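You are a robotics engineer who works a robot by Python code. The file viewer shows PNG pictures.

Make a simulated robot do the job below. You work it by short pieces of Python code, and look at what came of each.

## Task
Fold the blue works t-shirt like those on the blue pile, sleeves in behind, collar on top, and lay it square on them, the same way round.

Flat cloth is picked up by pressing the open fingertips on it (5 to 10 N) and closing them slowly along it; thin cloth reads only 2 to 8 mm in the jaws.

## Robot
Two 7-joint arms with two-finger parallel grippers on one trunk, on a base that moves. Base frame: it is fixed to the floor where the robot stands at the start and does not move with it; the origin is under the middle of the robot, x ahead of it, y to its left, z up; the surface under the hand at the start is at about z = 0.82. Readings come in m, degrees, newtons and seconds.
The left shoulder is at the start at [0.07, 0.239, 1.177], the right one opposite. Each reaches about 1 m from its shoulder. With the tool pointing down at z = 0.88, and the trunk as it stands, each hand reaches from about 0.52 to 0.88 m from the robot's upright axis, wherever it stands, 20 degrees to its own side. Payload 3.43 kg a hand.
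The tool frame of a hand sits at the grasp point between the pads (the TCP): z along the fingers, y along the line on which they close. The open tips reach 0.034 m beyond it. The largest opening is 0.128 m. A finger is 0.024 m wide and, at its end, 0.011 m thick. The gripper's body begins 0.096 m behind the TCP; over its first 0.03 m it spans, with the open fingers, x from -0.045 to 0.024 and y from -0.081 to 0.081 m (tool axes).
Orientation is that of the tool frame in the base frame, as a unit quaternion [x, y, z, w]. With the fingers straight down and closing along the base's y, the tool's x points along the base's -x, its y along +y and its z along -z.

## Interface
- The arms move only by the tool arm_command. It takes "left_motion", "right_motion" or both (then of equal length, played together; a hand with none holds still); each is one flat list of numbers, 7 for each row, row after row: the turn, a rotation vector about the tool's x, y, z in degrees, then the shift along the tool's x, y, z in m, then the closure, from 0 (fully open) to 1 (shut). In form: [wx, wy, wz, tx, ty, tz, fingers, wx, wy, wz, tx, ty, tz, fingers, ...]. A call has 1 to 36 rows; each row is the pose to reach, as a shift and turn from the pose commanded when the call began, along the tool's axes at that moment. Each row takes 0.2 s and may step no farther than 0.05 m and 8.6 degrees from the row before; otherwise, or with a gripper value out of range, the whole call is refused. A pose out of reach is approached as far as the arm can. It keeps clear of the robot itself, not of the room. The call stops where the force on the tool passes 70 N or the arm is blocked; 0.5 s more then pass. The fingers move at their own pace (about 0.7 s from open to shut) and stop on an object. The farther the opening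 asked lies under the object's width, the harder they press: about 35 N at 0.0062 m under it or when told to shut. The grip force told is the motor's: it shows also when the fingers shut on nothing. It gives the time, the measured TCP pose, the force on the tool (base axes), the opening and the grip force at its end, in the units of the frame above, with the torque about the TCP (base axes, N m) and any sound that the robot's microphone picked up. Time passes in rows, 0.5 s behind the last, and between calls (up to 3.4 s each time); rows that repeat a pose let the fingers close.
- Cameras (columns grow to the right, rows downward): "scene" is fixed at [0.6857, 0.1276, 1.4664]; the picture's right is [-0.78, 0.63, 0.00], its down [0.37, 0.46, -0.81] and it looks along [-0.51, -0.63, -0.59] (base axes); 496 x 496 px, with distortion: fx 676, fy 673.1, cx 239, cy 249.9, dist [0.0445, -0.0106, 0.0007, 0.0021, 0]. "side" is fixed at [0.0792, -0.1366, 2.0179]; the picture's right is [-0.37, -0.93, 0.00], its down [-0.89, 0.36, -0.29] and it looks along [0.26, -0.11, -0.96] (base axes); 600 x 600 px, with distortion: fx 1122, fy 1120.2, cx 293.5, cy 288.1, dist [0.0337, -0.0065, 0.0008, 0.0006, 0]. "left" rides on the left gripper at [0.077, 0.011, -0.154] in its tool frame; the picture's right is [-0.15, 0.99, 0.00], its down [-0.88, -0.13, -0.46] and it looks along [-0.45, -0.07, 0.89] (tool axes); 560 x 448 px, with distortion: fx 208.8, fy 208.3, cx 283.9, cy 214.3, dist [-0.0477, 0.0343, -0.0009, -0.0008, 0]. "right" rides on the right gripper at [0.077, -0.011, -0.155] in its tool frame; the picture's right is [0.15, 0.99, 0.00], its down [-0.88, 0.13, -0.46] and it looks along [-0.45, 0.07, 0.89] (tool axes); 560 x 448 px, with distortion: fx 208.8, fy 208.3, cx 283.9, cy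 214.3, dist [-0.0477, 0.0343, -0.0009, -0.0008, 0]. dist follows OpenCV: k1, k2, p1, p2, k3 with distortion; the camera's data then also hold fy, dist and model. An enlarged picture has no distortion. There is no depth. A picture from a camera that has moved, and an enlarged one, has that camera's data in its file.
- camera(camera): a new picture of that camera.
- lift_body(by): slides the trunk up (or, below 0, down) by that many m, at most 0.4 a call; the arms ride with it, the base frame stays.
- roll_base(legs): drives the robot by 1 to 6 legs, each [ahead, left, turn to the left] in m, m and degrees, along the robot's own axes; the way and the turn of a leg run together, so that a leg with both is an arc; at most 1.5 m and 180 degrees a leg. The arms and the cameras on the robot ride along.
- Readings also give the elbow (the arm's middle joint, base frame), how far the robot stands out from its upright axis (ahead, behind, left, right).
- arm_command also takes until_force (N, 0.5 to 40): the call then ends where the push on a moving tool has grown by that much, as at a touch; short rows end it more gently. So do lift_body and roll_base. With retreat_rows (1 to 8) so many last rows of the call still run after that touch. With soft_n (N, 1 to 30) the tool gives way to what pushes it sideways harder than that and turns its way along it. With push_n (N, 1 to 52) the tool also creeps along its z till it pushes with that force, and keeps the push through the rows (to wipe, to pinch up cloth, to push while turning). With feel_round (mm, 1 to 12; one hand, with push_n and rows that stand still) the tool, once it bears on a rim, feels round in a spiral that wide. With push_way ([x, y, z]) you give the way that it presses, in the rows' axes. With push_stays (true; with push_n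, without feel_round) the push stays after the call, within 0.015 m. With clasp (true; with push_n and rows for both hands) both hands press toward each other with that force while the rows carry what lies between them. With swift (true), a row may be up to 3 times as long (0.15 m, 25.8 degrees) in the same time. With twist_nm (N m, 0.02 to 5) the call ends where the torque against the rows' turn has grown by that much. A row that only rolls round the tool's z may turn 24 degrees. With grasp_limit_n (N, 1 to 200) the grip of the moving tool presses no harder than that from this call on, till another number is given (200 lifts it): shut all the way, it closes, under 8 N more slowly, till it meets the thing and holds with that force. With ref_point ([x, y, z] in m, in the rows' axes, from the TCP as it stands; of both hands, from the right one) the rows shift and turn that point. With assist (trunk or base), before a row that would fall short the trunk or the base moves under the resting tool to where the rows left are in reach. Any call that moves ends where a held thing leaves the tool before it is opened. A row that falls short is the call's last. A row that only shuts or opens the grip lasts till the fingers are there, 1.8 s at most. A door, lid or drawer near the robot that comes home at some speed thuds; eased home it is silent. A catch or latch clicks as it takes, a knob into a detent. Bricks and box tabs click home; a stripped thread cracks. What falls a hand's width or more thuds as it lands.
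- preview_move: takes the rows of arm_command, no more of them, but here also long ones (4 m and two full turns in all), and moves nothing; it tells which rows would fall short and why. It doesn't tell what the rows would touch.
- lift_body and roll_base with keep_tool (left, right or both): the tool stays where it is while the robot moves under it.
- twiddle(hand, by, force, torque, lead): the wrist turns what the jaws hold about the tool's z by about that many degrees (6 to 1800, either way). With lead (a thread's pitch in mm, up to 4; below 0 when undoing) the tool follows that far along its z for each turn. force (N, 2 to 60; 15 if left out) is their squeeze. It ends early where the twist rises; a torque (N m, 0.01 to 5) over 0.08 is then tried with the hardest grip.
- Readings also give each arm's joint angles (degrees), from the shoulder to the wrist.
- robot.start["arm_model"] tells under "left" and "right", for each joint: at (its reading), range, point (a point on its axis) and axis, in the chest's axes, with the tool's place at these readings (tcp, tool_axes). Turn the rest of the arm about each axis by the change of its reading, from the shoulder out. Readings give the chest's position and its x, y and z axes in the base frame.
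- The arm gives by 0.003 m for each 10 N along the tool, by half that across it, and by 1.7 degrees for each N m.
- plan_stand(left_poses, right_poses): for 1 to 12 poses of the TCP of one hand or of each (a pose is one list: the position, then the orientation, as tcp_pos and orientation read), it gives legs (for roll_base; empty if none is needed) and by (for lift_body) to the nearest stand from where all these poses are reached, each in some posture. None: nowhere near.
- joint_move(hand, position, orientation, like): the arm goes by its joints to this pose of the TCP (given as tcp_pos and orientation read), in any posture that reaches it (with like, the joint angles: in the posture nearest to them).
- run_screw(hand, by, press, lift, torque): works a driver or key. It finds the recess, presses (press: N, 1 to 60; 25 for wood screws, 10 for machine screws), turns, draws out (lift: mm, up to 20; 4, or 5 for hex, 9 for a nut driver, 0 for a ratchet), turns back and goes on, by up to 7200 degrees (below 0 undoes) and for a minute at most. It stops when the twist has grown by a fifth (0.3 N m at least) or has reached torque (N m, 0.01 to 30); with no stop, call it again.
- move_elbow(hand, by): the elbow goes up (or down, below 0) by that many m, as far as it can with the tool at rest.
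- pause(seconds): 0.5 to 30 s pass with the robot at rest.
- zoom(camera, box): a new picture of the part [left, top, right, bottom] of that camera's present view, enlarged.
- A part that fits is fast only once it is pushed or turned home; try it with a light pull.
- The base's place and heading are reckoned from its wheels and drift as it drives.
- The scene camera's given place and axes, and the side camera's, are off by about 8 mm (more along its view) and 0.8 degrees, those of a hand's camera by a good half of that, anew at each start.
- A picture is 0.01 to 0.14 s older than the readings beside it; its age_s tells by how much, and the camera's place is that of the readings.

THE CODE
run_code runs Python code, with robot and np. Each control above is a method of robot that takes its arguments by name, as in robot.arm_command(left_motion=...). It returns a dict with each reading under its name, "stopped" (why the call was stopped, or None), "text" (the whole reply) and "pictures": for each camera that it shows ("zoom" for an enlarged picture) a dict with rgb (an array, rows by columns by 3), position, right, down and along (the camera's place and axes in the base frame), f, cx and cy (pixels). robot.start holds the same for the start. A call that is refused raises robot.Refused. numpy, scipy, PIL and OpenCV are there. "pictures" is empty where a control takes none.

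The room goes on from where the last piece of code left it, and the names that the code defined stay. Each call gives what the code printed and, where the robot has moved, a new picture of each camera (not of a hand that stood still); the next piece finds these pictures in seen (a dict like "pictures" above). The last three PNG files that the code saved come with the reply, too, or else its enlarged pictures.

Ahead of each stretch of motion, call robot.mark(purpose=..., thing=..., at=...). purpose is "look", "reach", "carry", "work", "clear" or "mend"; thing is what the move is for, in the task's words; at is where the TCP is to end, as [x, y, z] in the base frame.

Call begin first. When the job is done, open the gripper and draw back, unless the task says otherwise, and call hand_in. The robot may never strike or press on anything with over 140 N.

Request:
begin()

```text
The code runs in /workdir/runs/start0.
clock: 0.0
left_tcp_pos: [0.4369, -0.0683, 1.1516]
left_orientation: [0.0, 1.0, 0.0, -0.001]
left_wrist_force: [0.0, 0.0, 0.0]
left_ft_torque: [0.0, 0.0, 0.0]
left_gripper_width: 0.128
left_gripper_force: 0.1
left_joint angles: [106.3, 6.8, -73.8, 105.6, -69.2, 102.2, -76.6]
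left_elbow: [0.479, 0.259, 1.306]
right_tcp_pos: [0.3531, -0.4765, 1.0918]
right_orientation: [0.0, 1.0, 0.0, 0.0]
right_wrist_force: [0.0, 0.0, 0.0]
right_ft_torque: [0.0, 0.0, 0.0]
right_gripper_width: 0.128
right_gripper_force: 0.0
right_joint angles: [162.2, 88.4, -134.3, 129.3, -70.5, 110.2, -136.4]
right_elbow: [0.102, -0.667, 1.204]
trunk travel left (down, up): [-0.657, 0.283]
robot x, y, heading: [-0.0015, 0.0045, -0.2]
stands out: [0.56, 0.3, 0.33, 0.74]
chest position: [0.0036, -0.0025, 1.1766]
chest axes: [[1.0, 0.0, -0.003], [0.0, 1.0, 0.0021], [0.003, -0.0021, 1.0]]
at 0 s; pictures: scene, right, left, side
```

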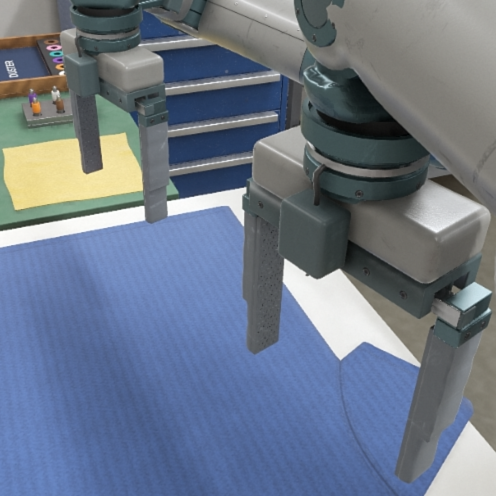

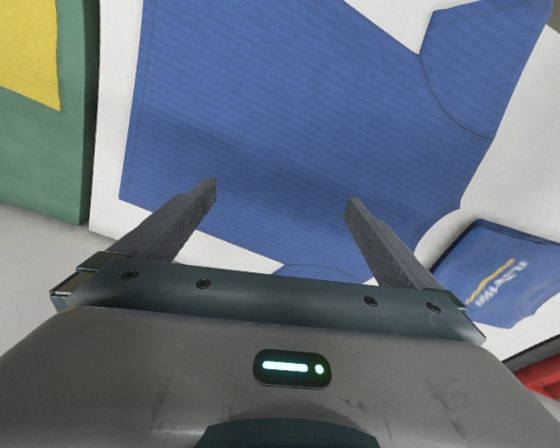

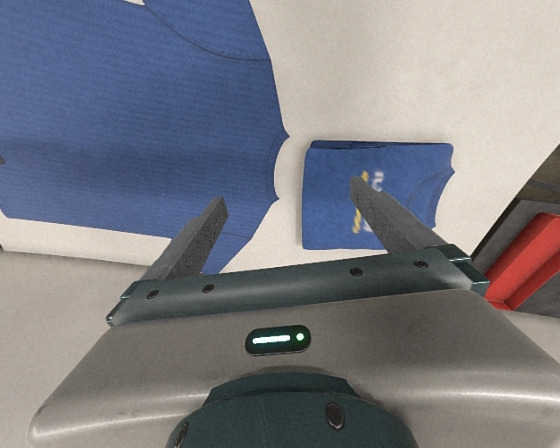

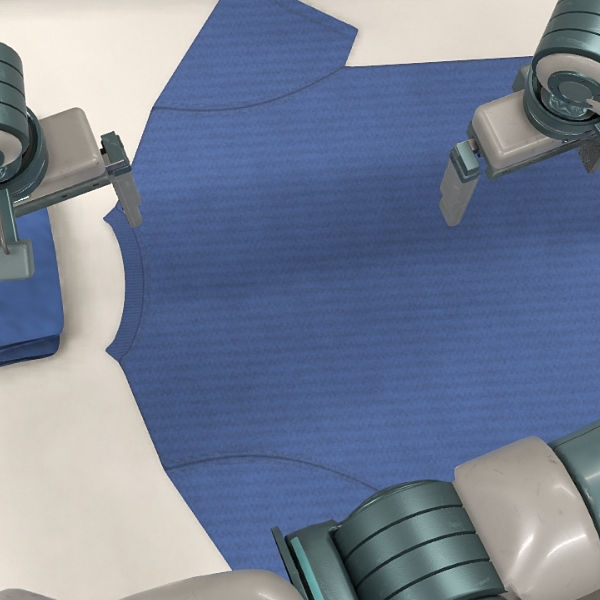

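```python
import numpy as np, cv2
from PIL import Image
S=robot.start
print(S.keys())
for k,p in S['pictures'].items():
    print(k,{a:(b if a!='rgb' else b.shape) for a,b in p.items()})
print(S['arm_model'])
print(S['text'])
```

```text
dict_keys(['stopped', 'text', 'clock', 'left_tcp_pos', 'left_orientation', 'left_wrist_force', 'left_ft_torque', 'left_gripper_width', 'left_gripper_force', 'left_joint angles', 'left_elbow', 'right_tcp_pos', 'right_orientation', 'right_wrist_force', 'right_ft_torque', 'right_gripper_width', 'right_gripper_force', 'right_joint angles', 'right_elbow', 'trunk travel left (down, up)', 'robot x, y, heading', 'stands out', 'chest position', 'chest axes', 'pictures', 'arm_model'])
scene {'position': array([0.6857, 0.1276, 1.4664]), 'right': array([-0.7766,  0.63  ,  0.    ]), 'down': array([ 0.3696,  0.4556, -0.8098]), 'along': array([-0.5102, -0.6289, -0.5867]), 'f': 676.0, 'cx': 239.0, 'cy': 249.9, 'fy': 673.1, 'dist': array([ 0.0445, -0.0106,  0.0007,  0.0021,  0.    ]), 'model': 'radial', 'age_s': 0.105, 'rgb': (496, 496, 3)}
right {'position': array([ 0.2766, -0.4888,  1.2467]), 'right': array([-0.146 ,  0.9893, -0.0012]), 'down': array([0.8807, 0.1304, 0.4553]), 'along': array([ 0.4506,  0.0654, -0.8903]), 'f': 208.8, 'cx': 283.9, 'cy': 214.3, 'fy': 208.3, 'dist': array([-0.0477,  0.0343, -0.0009, -0.0008,  0.    ]), 'model': 'radial', 'age_s': 0.033, 'rgb': (448, 560, 3)}
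left {'position': array([ 0.361 , -0.0563,  1.3062]), 'right': array([ 1.477e-01,  9.890e-01, -3.000e-04]), 'down': array([ 0.8808, -0.1314,  0.4549]), 'along': array([ 0.4499, -0.0674, -0.8906]), 'f': 208.8, 'cx': 283.9, 'cy': 214.3, 'fy': 208.3, 'dist': array([-0.0477,  0.0343, -0.0009, -0.0008,  0.    ]), 'model': 'radial', 'age_s': 0.036, 'rgb': (448, 560, 3)}
side {'position': array([ 0.0792, -0.1366,  2.0179]), 'right': array([-0.3713, -0.9285,  0.    ]), 'down': array([-0.89  ,  0.3559, -0.2851]), 'along': array([ 0.2647, -0.1059, -0.9585]), 'f': 1122.0, 'cx': 293.5, 'cy': 288.1, 'fy': 1120.2, 'dist': array([ 0.0337, -0.0065,  0.0008,  0.0006,  0.    ]), 'model': 'radial', 'age_s': 0.058, 'rgb': (600, 600, 3)}
{'left': {'at': [106.34, 6.81, -73.83, 105.65, -69.16, 102.21, -76.62], 'range': [[-66.0, 170.0], [-23.0, 147.0], [-147.0, 147.0], [2.0, 144.0], [-164.0, 164.0], [-115.0, 115.0], [-172.0, 172.0]], 'point': [[0.0664, 0.1658, 0.0002], [0.0664, 0.242, 0.0], [0.1888, 0.2573, 0.0363], [0.4753, 0.2619, 0.1307], [0.4809, 0.155, 0.1653], [0.4288, -0.0625, 0.2143], [0.429, -0.0627, 0.1593]], 'axis': [[0.0, -1.0, 0.0021], [-0.2842, 0.0021, 0.9588], [-0.952, -0.1192, -0.282], [0.3046, -0.2784, -0.9109], [0.2278, 0.9499, -0.2141], [0.9727, -0.232, 0.0057], [-0.0049, 0.0039, 1.0]], 'slides': [False, False, False, False, False, False, False], 'tcp': [0.4299, -0.0634, -0.0217], 'tool_axes': [[-1.0, 0.0006, -0.0049], [0.0006, 1.0, -0.0039], [0.0049, -0.0039, -1.0]]}, 'right': {'at': [162.2, 88.41, -134.27, 129.31, -70.48, 110.22, -136.37], 'range': [[-66.0, 170.0], [-23.0, 147.0], [-147.0, 147.0], [2.0, 144.0], [-164.0, 164.0], [-115.0, 115.0], [-172.0, 172.0]], 'point': [[0.0664, -0.1608, 0.0009], [0.0664, -0.2369, 0.0011], [0.0675, -0.3654, 0.0047], [0.0988, -0.6644, 0.0287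], [0.1902, -0.6193, 0.0765], [0.3452, -0.4707, 0.1557], [0.3455, -0.471, 0.1007]], 'axis': [[0.0, -1.0, 0.0021], [0.9531, -0.0007, -0.3027], [0.0084, -0.9996, 0.0286], [-0.4712, 0.0213, 0.8818], [0.6771, 0.6494, 0.3462], [-0.6902, 0.7236, -0.0074], [0.0056, -0.005, -1.0]], 'slides': [False, False, False, False, False, False, False], 'tcp': [0.3465, -0.4719, -0.0803], 'tool_axes': [[-1.0, -0.0003, -0.0056], [-0.0002, 1.0, -0.005], [0.0056, -0.005, -1.0]]}}
clock: 0.0
left_tcp_pos: [0.4369, -0.0683, 1.1516]
left_orientation: [0.0, 1.0, 0.0, -0.001]
left_wrist_force: [0.0, 0.0, 0.0]
left_ft_torque: [0.0, 0.0, 0.0]
left_gripper_width: 0.128
left_gripper_force: 0.1
left_joint angles: [106.3, 6.8, -73.8, 105.6, -69.2, 102.2, -76.6]
left_elbow: [0.479, 0.259, 1.306]
right_tcp_pos: [0.3531, -0.4765, 1.0918]
right_orientation: [0.0, 1.0, 0.0, 0.0]
right_wrist_force: [0.0, 0.0, 0.0]
right_ft_torque: [0.0, 0.0, 0.0]
right_gripper_width: 0.128
right_gripper_force: 0.0
right_joint angles: [162.2, 88.4, -134.3, 129.3, -70.5, 110.2, -136.4]
right_elbow: [0.102, -0.667, 1.204]
trunk travel left (down, up): [-0.657, 0.283]
robot x, y, heading: [-0.0015, 0.0045, -0.2]
stands out: [0.56, 0.3, 0.33, 0.74]
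chest position: [0.0036, -0.0025, 1.1766]
chest axes: [[1.0, 0.0, -0.003], [0.0, 1.0, 0.0021], [0.003, -0.0021, 1.0]]
at 0 s; pictures: none, as the robot has not moved
```

```python
def Kd(p):
    K=np.array([[p['f'],0,p['cx']],[0,p.get('fy',p['f']),p['cy']],[0,0,1.]])
    d=np.array(p.get('dist',np.zeros(5)),float)
    return K,d
def Rm(p): return np.array([p['right'],p['down'],p['along']],float)
def proj(p,P):
    P=np.asarray(P,float).reshape(-1,3)
    c=(P-p['position'])@Rm(p).T
    K,d=Kd(p)
    z=np.maximum(c[:,2],1e-6)
    x=c[:,0]/z;y=c[:,1]/z
    r2=x*x+y*y
    rad=1+d[0]*r2+d[1]*r2**2+d[4]*r2**3
    xd=x*rad+2*d[2]*x*y+d[3]*(r2+2*x*x)
    yd=y*rad+d[2]*(r2+2*y*y)+2*d[3]*x*y
    uv=np.stack([K[0,0]*xd+K[0,2],K[1,1]*yd+K[1,2]],1)
    uv[(c[:,2]<0.01)|(r2>3.2)]=-1000
    return uv
def ray(p,uv):
    K,d=Kd(p)
    uv=np.asarray(uv,float).reshape(-1,1,2)
    n=cv2.undistortPointsIter(uv,K,d,None,None,(cv2.TERM_CRITERIA_COUNT|cv2.TERM_CRITERIA_EPS,100,1e-9)).reshape(-1,2)
    v=np.c_[n,np.ones(len(n))]@Rm(p)
    return v/np.linalg.norm(v,axis=1,keepdims=True)
def hit(p,uv,z=0.82):
    v=ray(p,uv); t=(z-p['position'][2])/v[:,2]
    return p['position']+v*t[:,None]
def ortho(p,z=0.82,xr=(-0.1,1.0),yr=(-1.0,0.6),s=700,grid=True):
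    # up = +x, left = +y
    H=int((xr[1]-xr[0])*s);W=int((yr[1]-yr[0])*s)
    xs=xr[1]-(np.arange(H)+.5)/s; ys=yr[1]-(np.arange(W)+.5)/s
    X,Y=np.meshgrid(xs,ys,indexing='ij')
    uv=proj(p,np.c_[X.ravel(),Y.ravel(),np.full(X.size,z)]).astype(np.float32)
    im=cv2.remap(np.ascontiguousarray(p['rgb']),uv[:,0].reshape(H,W),uv[:,1].reshape(H,W),cv2.INTER_CUBIC)
    if grid:
        for x in np.arange(np.ceil(xr[0]*10),xr[1]*10+.01)/10:
            r=int((xr[1]-x)*s); 
            im[max(r,0):r+1,::4]=(255,0,0); cv2.putText(im,'%.1f'%x,(2,r-2),0,0.4,(255,0,0),1)
        for y in np.arange(np.ceil(yr[0]*10),yr[1]*10+.01)/10:
            c=int((yr[1]-y)*s); 
            im[::4,max(c,0):c+1]=(255,0,0); cv2.putText(im,'%.1f'%y,(c+2,12),0,0.4,(255,0,0),1)
    return im
def save(im,n): Image.fromarray(im).save(n)
P0=S['pictures']
for k in ['left','right','side']:
    save(ortho(P0[k]),f'o_{k}.png')
```

```text
at 0 s; pictures: o_left.png, o_right.png, o_side.png
```

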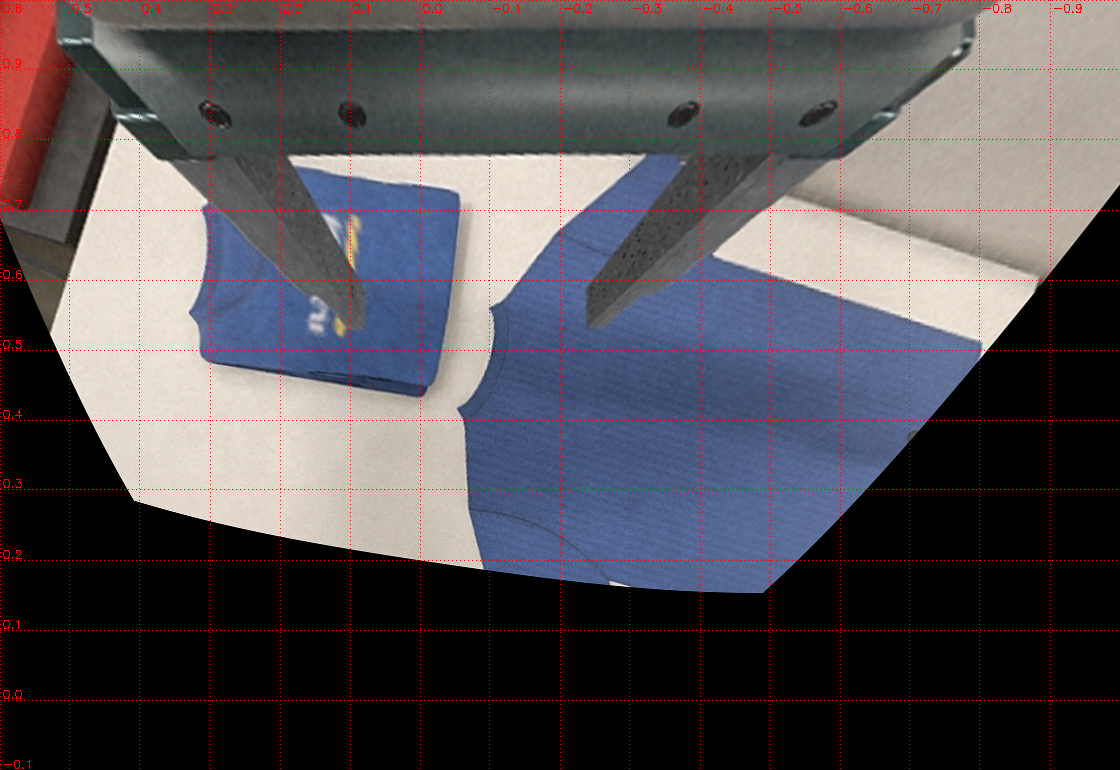

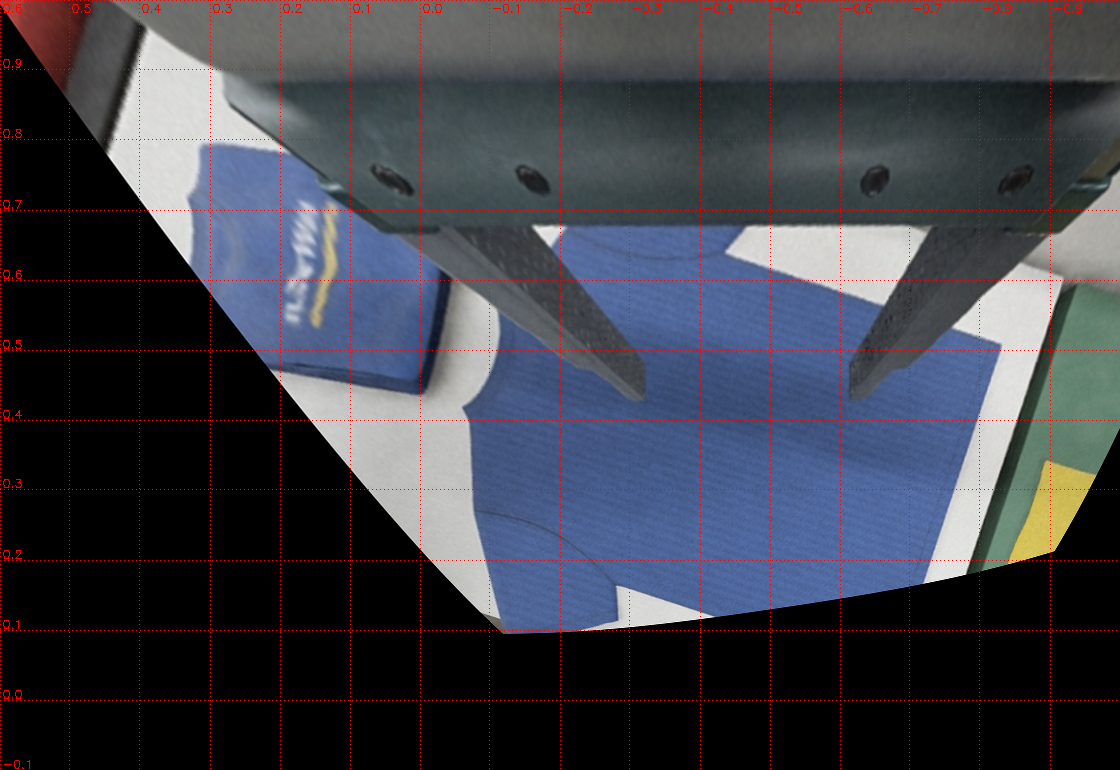

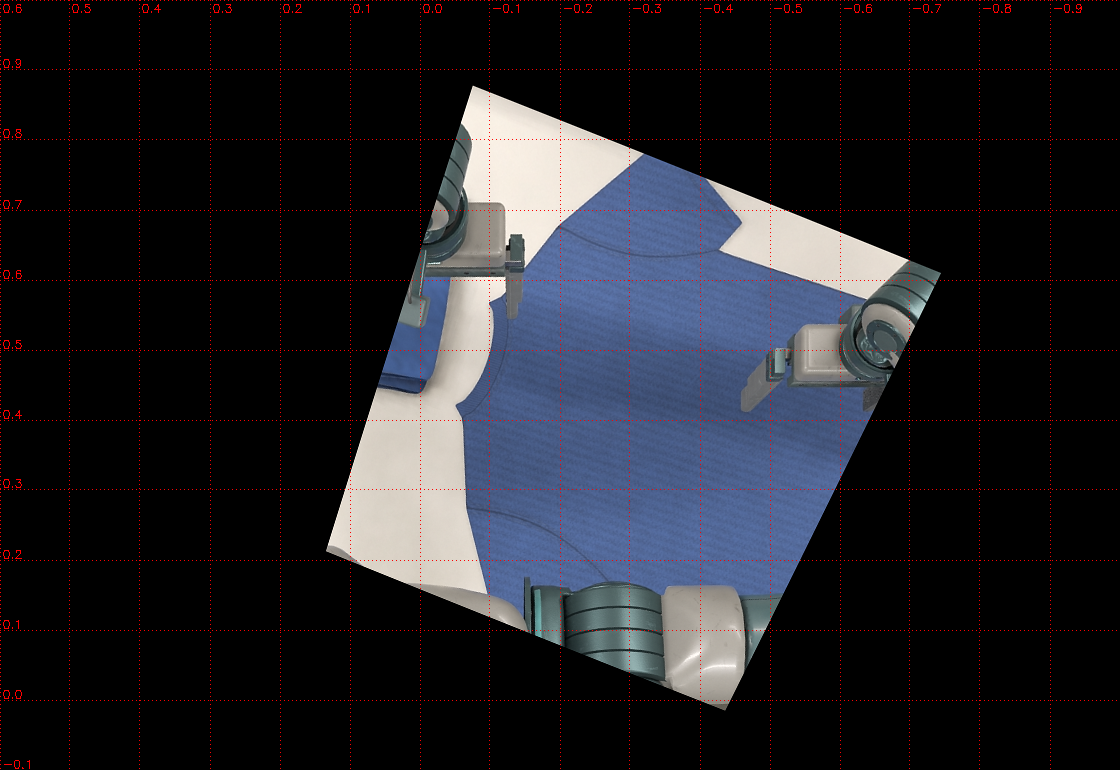

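```python
save(ortho(P0['scene'],xr=(-0.5,0.7),yr=(-1.3,0.2)),'o_scene.png')
z1=robot.zoom(camera='left',box=[290,110,470,270])
z2=robot.zoom(camera='right',box=[420,200,560,340])
save(z1['pictures']['zoom']['rgb'],'z1.png');save(z2['pictures']['zoom']['rgb'],'z2.png')
print({a:(b if a!='rgb' else b.shape) for a,b in z1['pictures']['zoom'].items()})
```

```text
{'position': array([ 0.361 , -0.0563,  1.3062]), 'right': array([ 1.477e-01,  9.890e-01, -3.000e-04]), 'down': array([ 0.8808, -0.1314,  0.4549]), 'along': array([ 0.4499, -0.0674, -0.8906]), 'f': 570.7, 'cx': 12.6, 'cy': 289.6, 'age_s': 0.036, 'rgb': (445, 560, 3)}
at 0 s; pictures: o_scene.png, z1.png, z2.png
```

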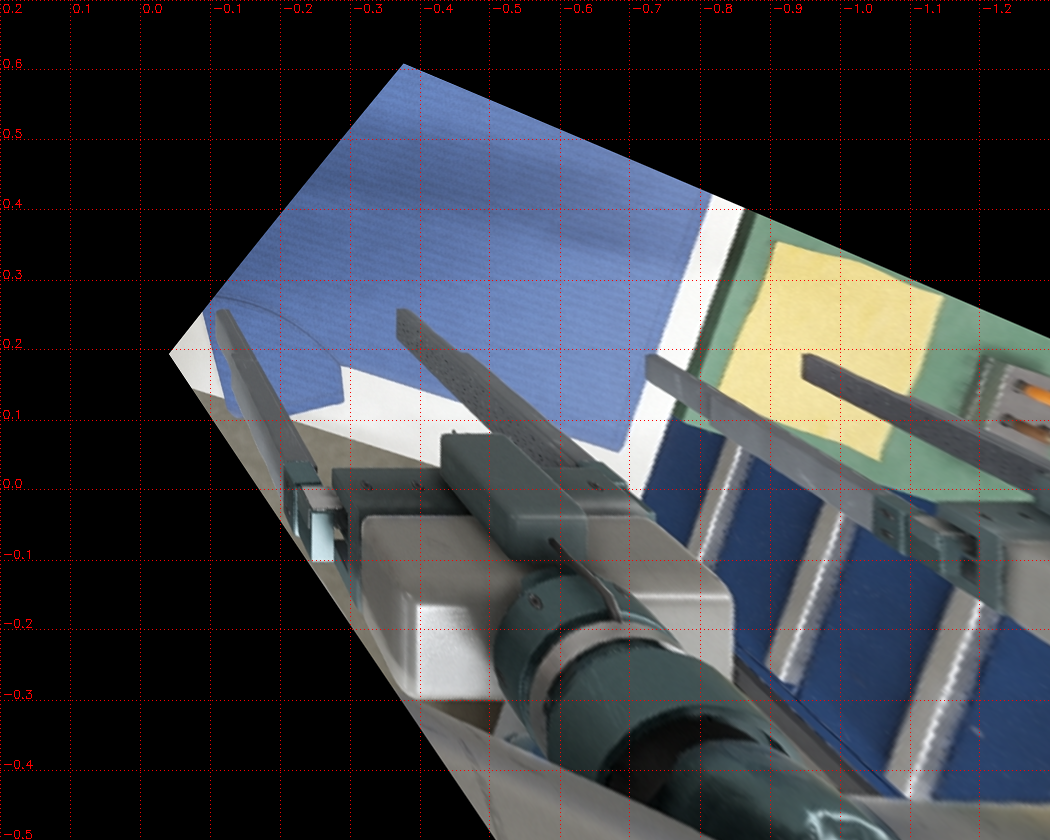

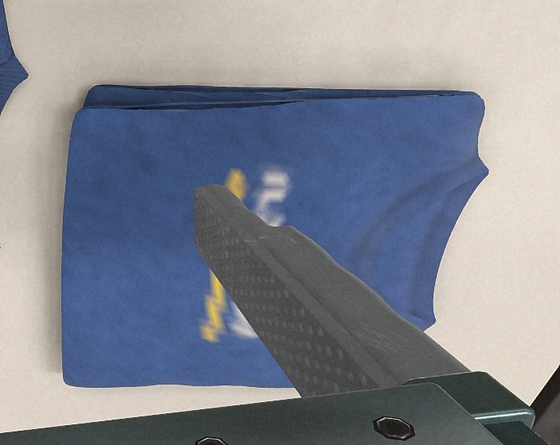

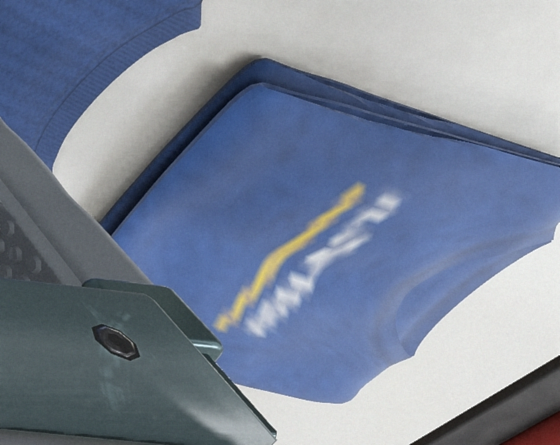

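```python
Z1=z1['pictures']['zoom'];Z2=z2['pictures']['zoom']
def tri(obs):
    A=np.zeros((3,3));b=np.zeros(3)
    for p,uv in obs:
        v=ray(p,uv)[0];M=np.eye(3)-np.outer(v,v);A+=M;b+=M@p['position']
    X=np.linalg.solve(A,b)
    return X,[np.round(proj(p,X)[0]-uv,1) for p,uv in obs]
print('pile near fold corner',tri([(Z1,(79,110)),(Z2,(256,84))]))
print('pile collar tip near',tri([(Z1,(489,172)),(Z2,(553,240))]))
print('pile collar tip far',tri([(Z1,(436,322)),(Z2,(414,356))]))
print('print yellow near',tri([(Z1,(238,172)),(Z2,(360,188))]))
print('print yellow far',tri([(Z1,(208,340)),(Z2,(222,326))]))
print('shirt collar tip near',tri([(Z1,(28,76)),(Z2,(200,29))]))
z3=robot.zoom(camera='side',box=[0,180,200,400])['pictures']['zoom']
z4=robot.zoom(camera='scene',box=[316,316,496,496])['pictures']['zoom']
z5=robot.zoom(camera='right',box=[380,0,560,160])['pictures']['zoom']
save(z3['rgb'],'z3.png');save(z4['rgb'],'z4.png');save(z5['rgb'],'z5.png')
```

```text
pile near fold corner (array([ 0.44693714, -0.01648531,  0.84218959]), [array([-0.1,  1. ]), array([ 0.6, -0.9])])
pile collar tip near (array([0.54945864, 0.31648644, 0.83859427]), [array([-0.9,  2.9]), array([ 2. , -2.5])])
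pile collar tip far (array([0.69603744, 0.30146407, 0.83689958]), [array([-0.6,  3.9]), array([ 1.5, -3.8])])
print yellow near (array([0.5151728 , 0.10543059, 0.85048417]), [array([-0.6,  3.6]), array([ 2.2, -3.3])])
print yellow far (array([0.67242576, 0.08231128, 0.85152155]), [array([-0.2,  2.1]), array([ 0.7, -2.2])])
shirt collar tip near (array([ 0.41998963, -0.05271842,  0.8156912 ]), [array([-0.1,  2.1]), array([ 1.4, -2. ])])
at 0 s; pictures: z3.png, z4.png, z5.png
```

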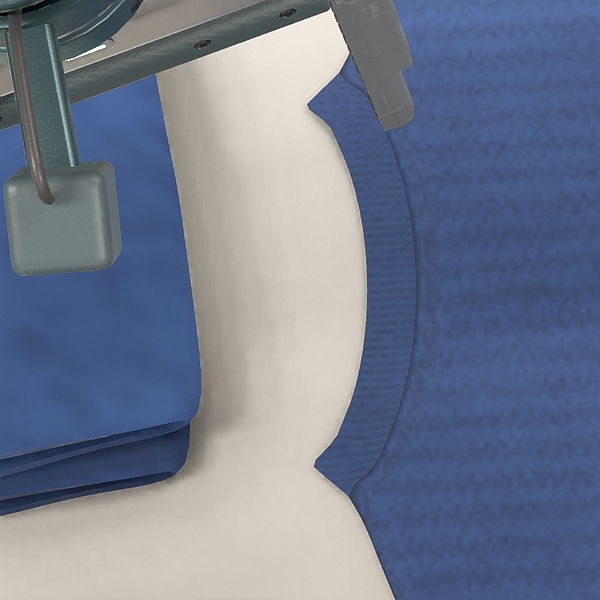

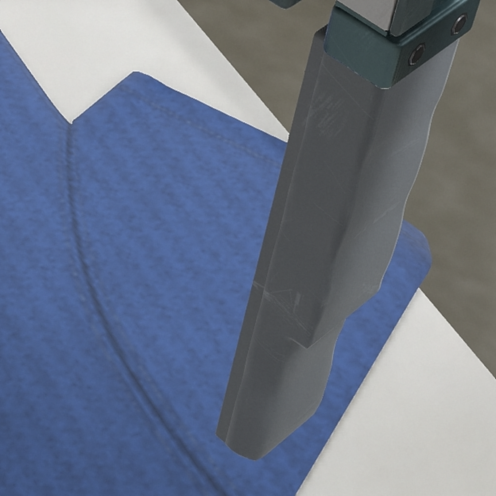

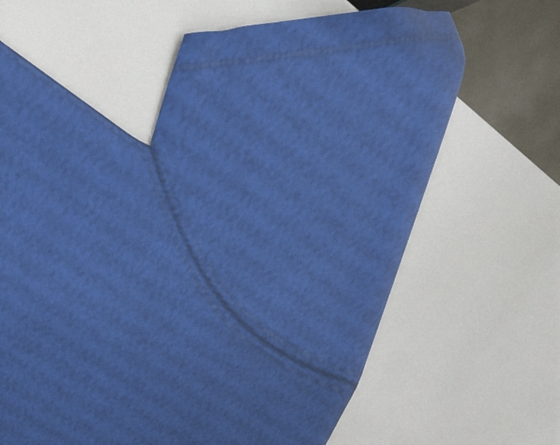

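```python
TH=np.radians(-17.3)
U=np.array([np.cos(TH),np.sin(TH),0]);V=np.array([-np.sin(TH),np.cos(TH),0]);Zh=np.array([0,0,1.])
def W(u,v,z): return U*u+V*v+Zh*z
def T(P):
    P=np.asarray(P,float); return np.stack([P@U,P@V,P[...,2]],-1)
def orthoT(p,z=0.82,ur=(0.05,0.95),vr=(-0.8,0.6),s=800,grid=True,step=0.1):
    H=int((ur[1]-ur[0])*s);Wd=int((vr[1]-vr[0])*s)
    us=ur[1]-(np.arange(H)+.5)/s; vs=vr[1]-(np.arange(Wd)+.5)/s
    A,B=np.meshgrid(us,vs,indexing='ij')
    P=A.reshape(-1,1)*U+B.reshape(-1,1)*V+Zh*z
    uv=proj(p,P).astype(np.float32)
    im=cv2.remap(np.ascontiguousarray(p['rgb']),uv[:,0].reshape(H,Wd),uv[:,1].reshape(H,Wd),cv2.INTER_CUBIC)
    if grid:
        for x in np.arange(np.ceil(ur[0]/step),ur[1]/step+.01)*step:
            r=int((ur[1]-x)*s); 
            im[max(r,0):r+1,::5]=(255,0,0); cv2.putText(im,'%.2f'%x,(2,r-2),0,0.4,(255,0,0),1)
        for y in np.arange(np.ceil(vr[0]/step),vr[1]/step+.01)*step:
            c=int((vr[1]-y)*s); 
            im[::5,max(c,0):c+1]=(255,0,0); cv2.putText(im,'%.2f'%y,(c+2,12),0,0.4,(255,0,0),1)
    return im
np.set_printoptions(precision=3,suppress=True,linewidth=160)
pts={'side':{'collarN':(105,350),'collarF':(103,218),'shN':(165,469),'shF':(153,107),'pitF':(346,66),'slvF':(358,30),'neck':(123,280),'edgeF':(530,57)},
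'right':{'hemF':(119,198),'pitN':(419,54),'slvN':(433,11),'shN':(494,139),'collarN':(461,208),'pitF':(272,274),'hemmid':(143,2),'tabFR':(89,231),'tabR':(101,2)},
'left':{'collarN':(289,135),'collarF':(279,200),'shN':(271,60),'shF':(253,237),'tabF1':(3,250),'tabF2':(150,267)},
'scene':{'hemN':(229,206),'pitN':(341,360),'slvN':(365,342),'tabN1':(420,365),'tabN2':(285,262),'tabN3':(495,452),'hemmid':(2,246)}}
for k,d in pts.items():
    for n,uv in d.items(): print(k,n,T(hit(P0[k],uv,0.82)[0]))
for n,uv in {'foldN':(78,110),'foldF':(64,385),'shN':(484,95),'colN':(489,172),'colF':(436,322),'edgeF':(290,388),'neck':(440,255)}.items(): print('pile',n,T(hit(Z1,uv,0.845)[0]))
for n,uv in {'foldN':(256,84),'shF':(345,403),'colN':(553,240),'colF':(414,356)}.items(): print('pile r',n,T(hit(Z2,uv,0.845)[0]))
ims=[orthoT(P0[k]) for k in ['side','right','left']]
for k,im in zip(['side','right','left'],ims): save(im,f't_{k}.png')
```

```text
side collarN [0.417 0.076 0.82 ]
side collarF [0.571 0.074 0.82 ]
side shN [0.282 0.017 0.82 ]
side shF [0.705 0.012 0.82 ]
side pitF [ 0.74  -0.218  0.82 ]
side slvF [ 0.786 -0.237  0.82 ]
side neck [0.496 0.054 0.82 ]
side edgeF [ 0.734 -0.436  0.82 ]
right hemF [ 0.73  -0.641  0.82 ]
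right pitN [ 0.239 -0.218  0.82 ]
right slvN [ 0.193 -0.236  0.82 ]
right shN [0.279 0.008 0.82 ]
right collarN [0.415 0.07  0.82 ]
right pitF [ 0.784 -0.24   0.82 ]
right hemmid [ 0.375 -0.636  0.82 ]
right tabFR [ 0.854 -0.697  0.82 ]
right tabR [ 0.404 -0.689  0.82 ]
left collarN [0.411 0.073 0.82 ]
left collarF [0.569 0.073 0.82 ]
left shN [0.282 0.016 0.82 ]
left shF [0.69  0.018 0.82 ]
left tabF1 [ 0.839 -0.667  0.82 ]
left tabF2 [ 0.849 -0.285  0.82 ]
scene hemN [ 0.253 -0.635  0.82 ]
scene pitN [ 0.253 -0.221  0.82 ]
scene slvN [ 0.206 -0.239  0.82 ]
scene tabN1 [ 0.161 -0.175  0.82 ]
scene tabN2 [ 0.23  -0.445  0.82 ]
scene tabN3 [ 0.161 -0.028  0.82 ]
scene hemmid [ 0.643 -0.657  0.82 ]
pile foldN [0.431 0.116 0.845]
pile foldF [0.691 0.156 0.845]
pile shN [0.372 0.424 0.845]
pile colN [0.427 0.459 0.845]
pile colF [0.567 0.486 0.845]
pile edgeF [0.661 0.379 0.845]
pile neck [0.503 0.456 0.845]
pile r foldN [0.432 0.114 0.845]
pile r shF [0.649 0.483 0.845]
pile r colN [0.432 0.453 0.845]
pile r colF [0.576 0.481 0.845]
at 0 s; pictures: t_side.png, t_right.png, t_left.png
```

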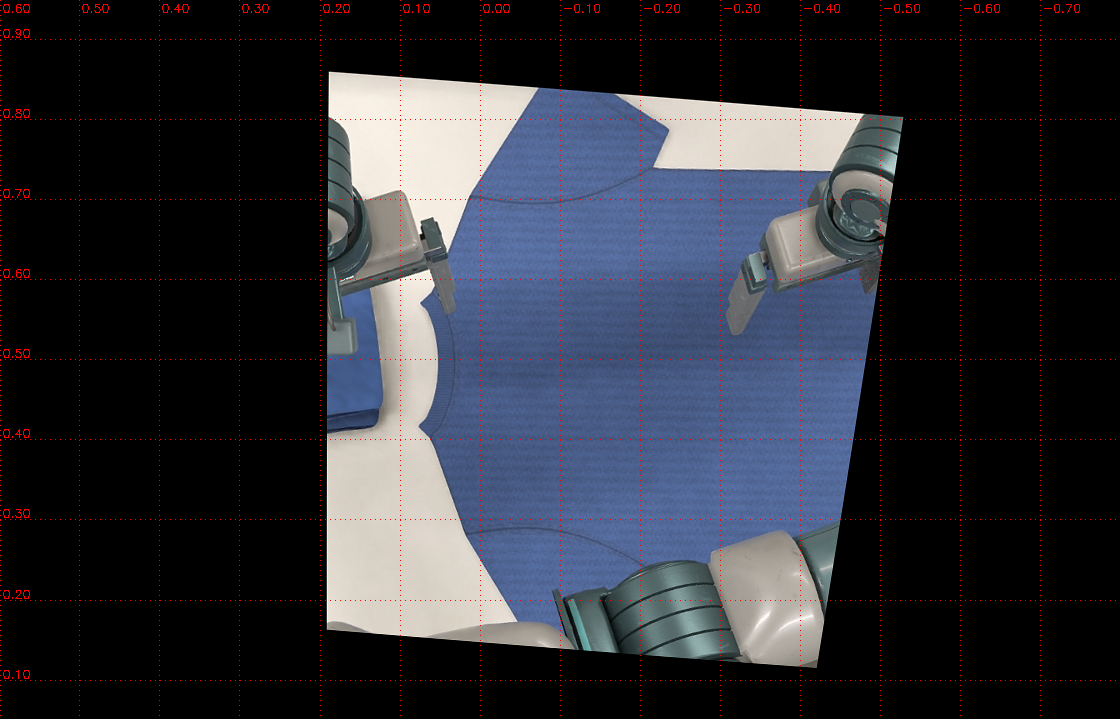

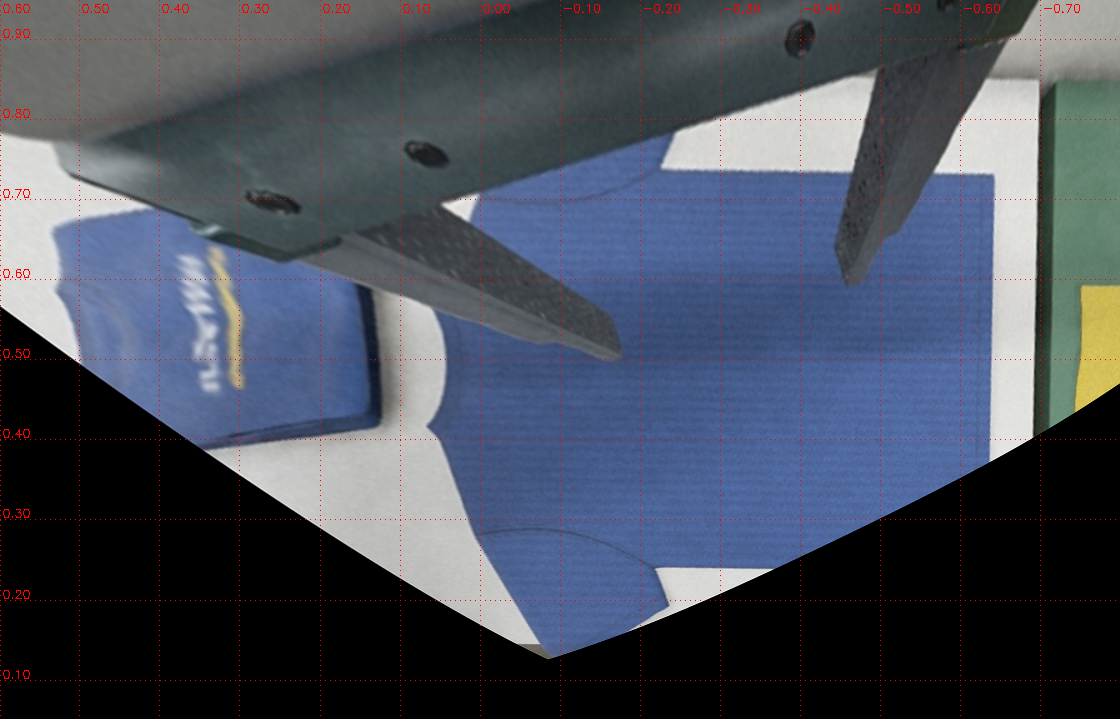

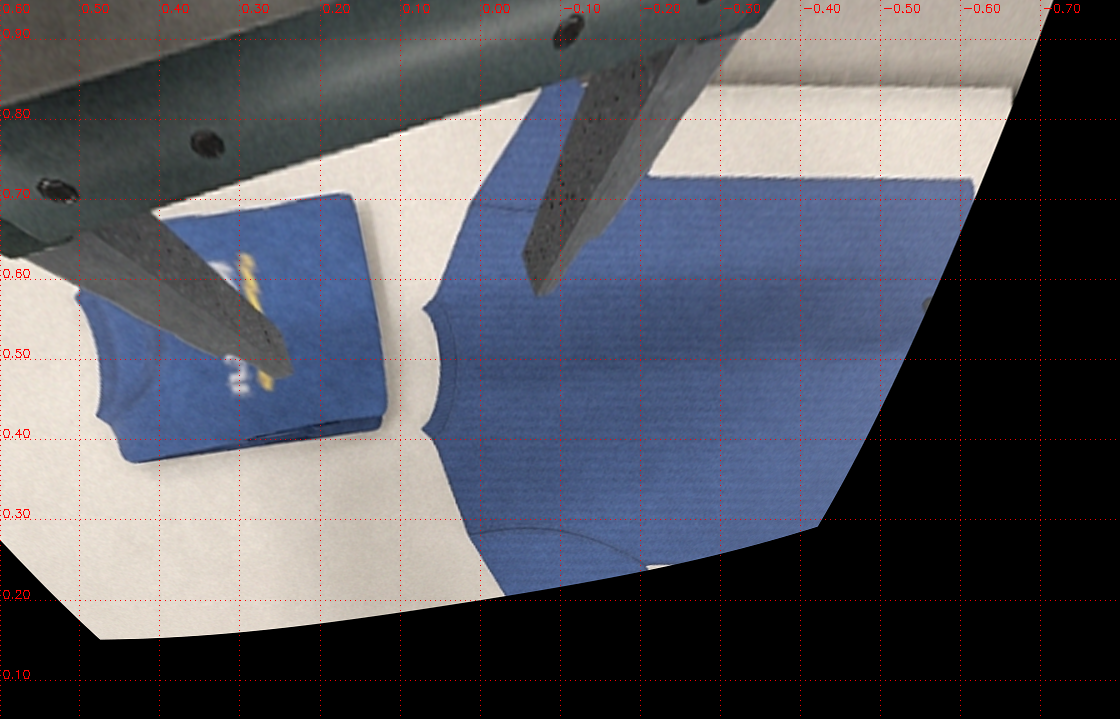

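```python
from scipy.spatial.transform import Rotation as Ro, Slerp
from scipy.optimize import least_squares
AM=S['arm_model']
def fk(h,q):
    m=AM[h];R=np.eye(3);t=np.zeros(3);pts=[]
    for i in range(7):
        a=np.array(m['axis'][i]);a/=np.linalg.norm(a);p=np.array(m['point'][i])
        pts.append(R@p+t)
        Ri=Ro.from_rotvec(a*np.radians(q[i]-m['at'][i])).as_matrix()
        t=R@(p-Ri@p)+t;R=R@Ri
    return R@np.array(m['tcp'])+t,R@np.array(m['tool_axes']).T,np.array(pts)
print(fk('left',AM['left']['at']))
def Rdown(yaw):  # yaw 0: tool x toward -x
    return Ro.from_euler('z',yaw,degrees=True).as_matrix()@np.diag([-1.,1,-1])
def ik(h,p,R,q0=None,n=3):
    rg=np.array(AM[h]['range']);best=None
    for k in range(n):
        q=np.array(q0 if (q0 is not None and k==0) else (AM[h]['at'] if k==0 else rg[:,0]+(rg[:,1]-rg[:,0])*np.random.rand(7)))
        q=np.clip(q,rg[:,0]+2.1,rg[:,1]-2.1)
        def f(q):
            P,RR,_=fk(h,q);return np.r_[(P-p)*10,Ro.from_matrix(RR@R.T).as_rotvec()]
        r=least_squares(f,q,bounds=(rg[:,0]+2,rg[:,1]-2),x_scale=57,max_nfev=40)
        if best is None or r.cost<best.cost:best=r
        if best.cost<1e-6:break
    return best.x,np.sqrt(2*best.cost)
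import time;t0=time.time()
for dz in [0,0.12,0.25]:
  for y in [0.15,0.3]:
    s='';q=None
    for x in np.arange(0.2,0.9,0.05):
        q,e=ik('left',np.array([x,y,0.855-1.1766-dz]),Rdown(0),q,2)
        s+=' %.2f%s'%(x,'+' if e<0.01 else '-')
    print(dz,y,s)
print(time.time()-t0)
```

```text
(array([ 0.43 , -0.063, -0.022]), array([[-1.   ,  0.001,  0.005],
       [ 0.001,  1.   , -0.004],
       [-0.005, -0.004, -1.   ]]), array([[ 0.066,  0.166,  0.   ],
       [ 0.066,  0.242,  0.   ],
       [ 0.189,  0.257,  0.036],
       [ 0.475,  0.262,  0.131],
       [ 0.481,  0.155,  0.165],
       [ 0.429, -0.062,  0.214],
       [ 0.429, -0.063,  0.159]]))
0 0.15  0.20- 0.25- 0.30- 0.35- 0.40+ 0.45+ 0.50+ 0.55+ 0.60- 0.65- 0.70+ 0.75- 0.80+ 0.85-
0 0.3  0.20- 0.25- 0.30- 0.35- 0.40+ 0.45+ 0.50+ 0.55+ 0.60+ 0.65- 0.70+ 0.75+ 0.80+ 0.85-
0.12 0.15  0.20- 0.25- 0.30+ 0.35+ 0.40+ 0.45+ 0.50+ 0.55- 0.60- 0.65+ 0.70+ 0.75- 0.80+ 0.85-
0.12 0.3  0.20- 0.25- 0.30- 0.35+ 0.40+ 0.45+ 0.50+ 0.55- 0.60- 0.65+ 0.70- 0.75- 0.80+ 0.85-
0.25 0.15  0.20+ 0.25+ 0.30- 0.35- 0.40+ 0.45+ 0.50+ 0.55+ 0.60+ 0.65+ 0.70+ 0.75+ 0.80- 0.85-
0.25 0.3  0.20+ 0.25- 0.30- 0.35- 0.40+ 0.45- 0.50+ 0.55+ 0.60+ 0.65+ 0.70+ 0.75+ 0.80- 0.85-
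13.157984733581543
at 0 s; pictures: none, as the robot has not moved
```

```python
def RT(yaw,lean=0,leanaz=0):
    # tool pointing down, yaw relative to table axes; lean: wrist leans by that angle toward azimuth leanaz (table axes)
    R=Rdown(np.degrees(TH)+yaw)
    a=TH+np.radians(leanaz);d=np.array([np.cos(a),np.sin(a),0])
    return Ro.from_rotvec(np.cross(Zh,d)*np.radians(lean)).as_matrix()@R
last=S
def cur(h,r=None):
    r=r or last
    return np.array(r[h+'_tcp_pos'],float),Ro.from_quat(r[h+'_orientation']).as_matrix()
def torows(p0,R0,poses):
    out=[]
    for p,R,c in poses:
        out+=list(Ro.from_matrix(R0.T@R).as_rotvec(degrees=True))+list(R0.T@(p-p0))+[float(c)]
    return [float(x) for x in out]
def standnow(r=None):
    r=r or last
    x,y,h=r['robot x, y, heading'];return np.array([x,y,r['chest position'][2]]),h
def emul(poses,u0,v0,hd,zc):
    b,h=standnow();b1=W(u0,v0,zc);Rz=Ro.from_euler('z',h-(np.degrees(TH)+hd),degrees=True).as_matrix()
    return [(b+Rz@(p-b1),Rz@R,c) for p,R,c in poses]
def prev(L,Rr,stand=None):
    kw={}
    for h,ps in (('left',L),('right',Rr)):
        if ps is None: continue
        if stand is not None: ps=emul(ps,*stand)
        kw[h+'_motion']=torows(*cur(h),ps)
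    try:
        r=robot.preview_move(**kw);return r
    except robot.Refused as e: return {'text':'REFUSED '+str(e)}
ZT=0.854;UC=0.49
def side(sg,yl=-90,yr=90):
    L=[];Rr=[]
    for ws,wh,zs,zh in [(0.30,0.215,0.05,0.05),(0.30,0.215,0,0),(0.135,0.135,0.13,0.06),(-0.02,0.06,0.01,0.01),(-0.07,0.02,0.05,0.05)]:
        L.append((W(UC+sg*ws,-0.10,ZT+zs),RT(yl),0.7));Rr.append((W(UC+sg*wh,-0.62,ZT+zh),RT(yr),0.7))
    return L,Rr
r=prev(*side(-1),stand=(-0.2,-0.28,0,1.1766+0.13));print(r)
r=prev(*side(1),stand=(0,-0.28,0,1.1766+0.13));print(r['text'])
```

```text
{'stopped': None, 'text': 'left hand would fall short: row 3, 4, 5 (row 3: joint 3, 7 at its end (1 is at the shoulder); short by 0.115 m and 0.0 degrees; another posture of the arm reaches the last pose; with assist the robot looks for a place from which the rows are in reach)\nright hand would fall short: row 1, 2, 3, 4, 5 (row 1: joint 7 at its end (1 is at the shoulder); short by 0.176 m and 44.0 degrees; another posture of the arm reaches the last pose; with assist the robot looks for a place from which the rows are in reach)', 'left hand would fall short': 'row 3, 4, 5 (row 3: joint 3, 7 at its end (1 is at the shoulder); short by 0.115 m and 0.0 degrees; another posture of the arm reaches the last pose; with assist the robot looks for a place from which the rows are in reach)', 'right hand would fall short': 'row 1, 2, 3, 4, 5 (row 1: joint 7 at its end (1 is at the shoulder); short by 0.176 m and 44.0 degrees; another posture of the arm reaches the last pose; with assist the robot looks for a place from which the rows are in reach)', 'pictures': {}}
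left hand would fall short: row 1, 2, 3, 4, 5 (row 1: joint 7 at its end (1 is at the shoulder); short by 0.217 m and 34.0 degrees; another posture of the arm reaches the last pose; with assist the robot looks for a place from which the rows are in reach)
right hand would fall short: row 1, 2, 3, 4, 5 (row 1: joint 7 at its end (1 is at the shoulder); short by 0.278 m and 52.0 degrees; another posture of the arm reaches the last pose; with assist the robot looks for a place from which the rows are in reach)
at 0 s; pictures: scene, side
```

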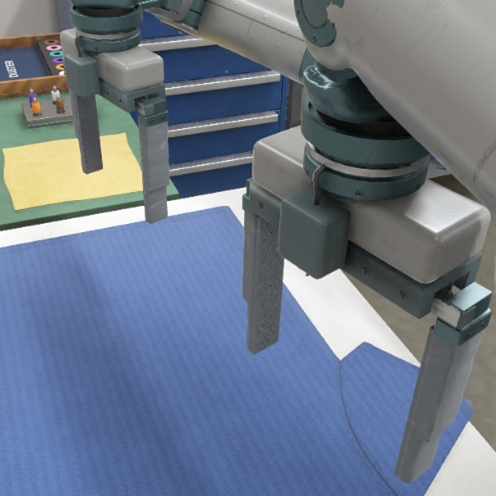

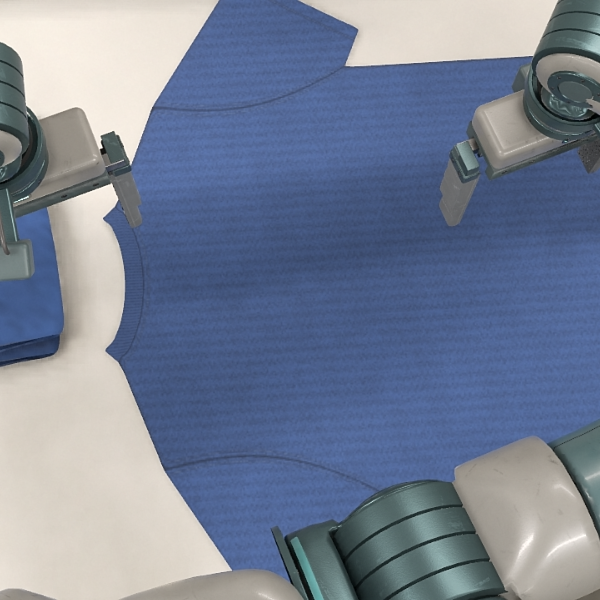

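```python
def fkJ(h,q):
    m=AM[h];R=np.eye(3);t=np.zeros(3);pts=[];ax=[]
    for i in range(7):
        a=np.array(m['axis'][i]);a=a/np.linalg.norm(a);p=np.array(m['point'][i])
        pts.append(R@p+t);ax.append(R@a)
        Ri=cv2.Rodrigues(a*np.radians(q[i]-m['at'][i]))[0]
        t=R@(p-Ri@p)+t;R=R@Ri
    P=R@np.array(m['tcp'])+t;pts=np.array(pts);ax=np.array(ax)
    J=np.r_[np.cross(ax,P-pts).T,ax.T]
    return P,R@np.array(m['tool_axes']).T,pts,J
def ik2(h,p,R,q,it=60):
    rg=np.array(AM[h]['range']);q=np.array(q,float);mid=rg.mean(1);hr=(rg[:,1]-rg[:,0])/2
    for k in range(it):
        P,RR,pts,J=fkJ(h,q)
        e=np.r_[p-P,0.3*Ro.from_matrix(R@RR.T).as_rotvec()];J=J.copy();J[3:]*=0.3
        n=np.linalg.norm(e)
        if n>0.05:e*=0.05/n
        Ji=J.T@np.linalg.inv(J@J.T+1e-4*np.eye(6))
        x=(q-mid)/hr;g=-x**7*0.15
        q=np.clip(q+np.degrees(Ji@e+(np.eye(7)-Ji@J)@g),rg[:,0]+1,rg[:,1]-1)
    return q,n,pts
def track(h,poses,stand,q=None,pr=True):
    u0,v0,hd,zc=stand;b1=W(u0,v0,zc);Rz=Ro.from_euler('z',-(np.degrees(TH)+hd),degrees=True).as_matrix()
    q=np.array(last[h+'_joint angles'] if q is None else q,float);out=[]
    for p,R,c in poses:
        q,n,pts=ik2(h,Rz@(p-b1),Rz@R,q);out.append((q,n,pts))
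        if pr:print(h,T(p),q.round(0),'err %.3f'%n,'elbow',pts[3])
    return out
for sg,st in [(-1,(-0.2,-0.28,0,1.31)),(1,(0,-0.28,0,1.31))]:
    L,Rr=side(sg,90,-90)
    print(prev(L,Rr,stand=st)['text'])
    track('left',L,st);track('right',Rr,st)
```

```text
every row is in reach
left [ 0.19  -0.1    0.904] [  72.   43. -103.  134. -116.   82.    4.] err 0.000 elbow [ 0.383  0.512 -0.107]
left [ 0.19  -0.1    0.854] [  64.   43. -101.  129. -123.   81.    1.] err 0.000 elbow [ 0.367  0.51  -0.15 ]
left [ 0.355 -0.1    0.984] [ 85.  39. -98. 109. -97.  81. -18.] err 0.000 elbow [ 0.42   0.485 -0.033]
left [ 0.51  -0.1    0.864] [ 75.  23. -96.  66. -98.  74. -46.] err 0.000 elbow [ 0.457  0.382 -0.111]
left [ 0.56  -0.1    0.904] [ 78.  18. -94.  52. -95.  77. -55.] err 0.000 elbow [ 0.474  0.343 -0.091]
right [ 0.275 -0.62   0.904] [  75.   62. -100.  118. -108.   73.  -30.] err 0.000 elbow [ 0.287 -0.6   -0.063]
right [ 0.275 -0.62   0.854] [  64.   60.  -93.  114. -113.   72.  -32.] err 0.000 elbow [ 0.282 -0.593 -0.105]
right [ 0.355 -0.62   0.914] [  73.   56.  -92.  105. -103.   77.  -39.] err 0.000 elbow [ 0.323 -0.572 -0.078]
right [ 0.43  -0.62   0.864] [  70.   46.  -92.   85. -102.   73.  -49.] err 0.000 elbow [ 0.367 -0.525 -0.105]
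right [ 0.47  -0.62   0.904] [ 75.  43. -92.  79. -98.  76. -53.] err 0.000 elbow [ 0.389 -0.507 -0.083]
every row is in reach
left [ 0.79  -0.1    0.904] [ 78.  12. -94.  38. -92.  77. -63.] err 0.000 elbow [ 0.483  0.297 -0.091]
left [ 0.79  -0.1    0.854] [ 73.   8. -92.  28. -94.  74. -69.] err 0.000 elbow [ 0.477  0.266 -0.123]
left [ 0.625 -0.1    0.984] [ 86.  34. -98.  95. -94.  80. -29.] err 0.000 elbow [ 0.438  0.456 -0.031]
left [ 0.47  -0.1    0.864] [  70.   41. -100.  118. -115.   77.   -9.] err 0.000 elbow [ 0.39   0.497 -0.123]
left [ 0.42  -0.1    0.904] [  72.   43. -100.  129. -114.   81.   -1.] err 0.000 elbow [ 0.385  0.51  -0.107]
right [ 0.705 -0.62   0.904] [  80.   39. -100.   69.  -92.   72.  -59.] err 0.000 elbow [ 0.415 -0.479 -0.066]
right [ 0.705 -0.62   0.854] [ 73.  37. -94.  65. -97.  71. -61.] err 0.000 elbow [ 0.412 -0.467 -0.108]
right [ 0.625 -0.62   0.914] [ 76.  49. -94.  90. -99.  76. -47.] err 0.000 elbow [ 0.364 -0.537 -0.074]
right [ 0.55  -0.62   0.864] [  68.   54.  -93.  102. -107.   73.  -40.] err 0.000 elbow [ 0.323 -0.566 -0.102]
right [ 0.51  -0.62   0.904] [  70.   59.  -92.  112. -107.   77.  -35.] err 0.000 elbow [ 0.298 -0.589 -0.083]
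at 0 s; pictures: scene, side
```

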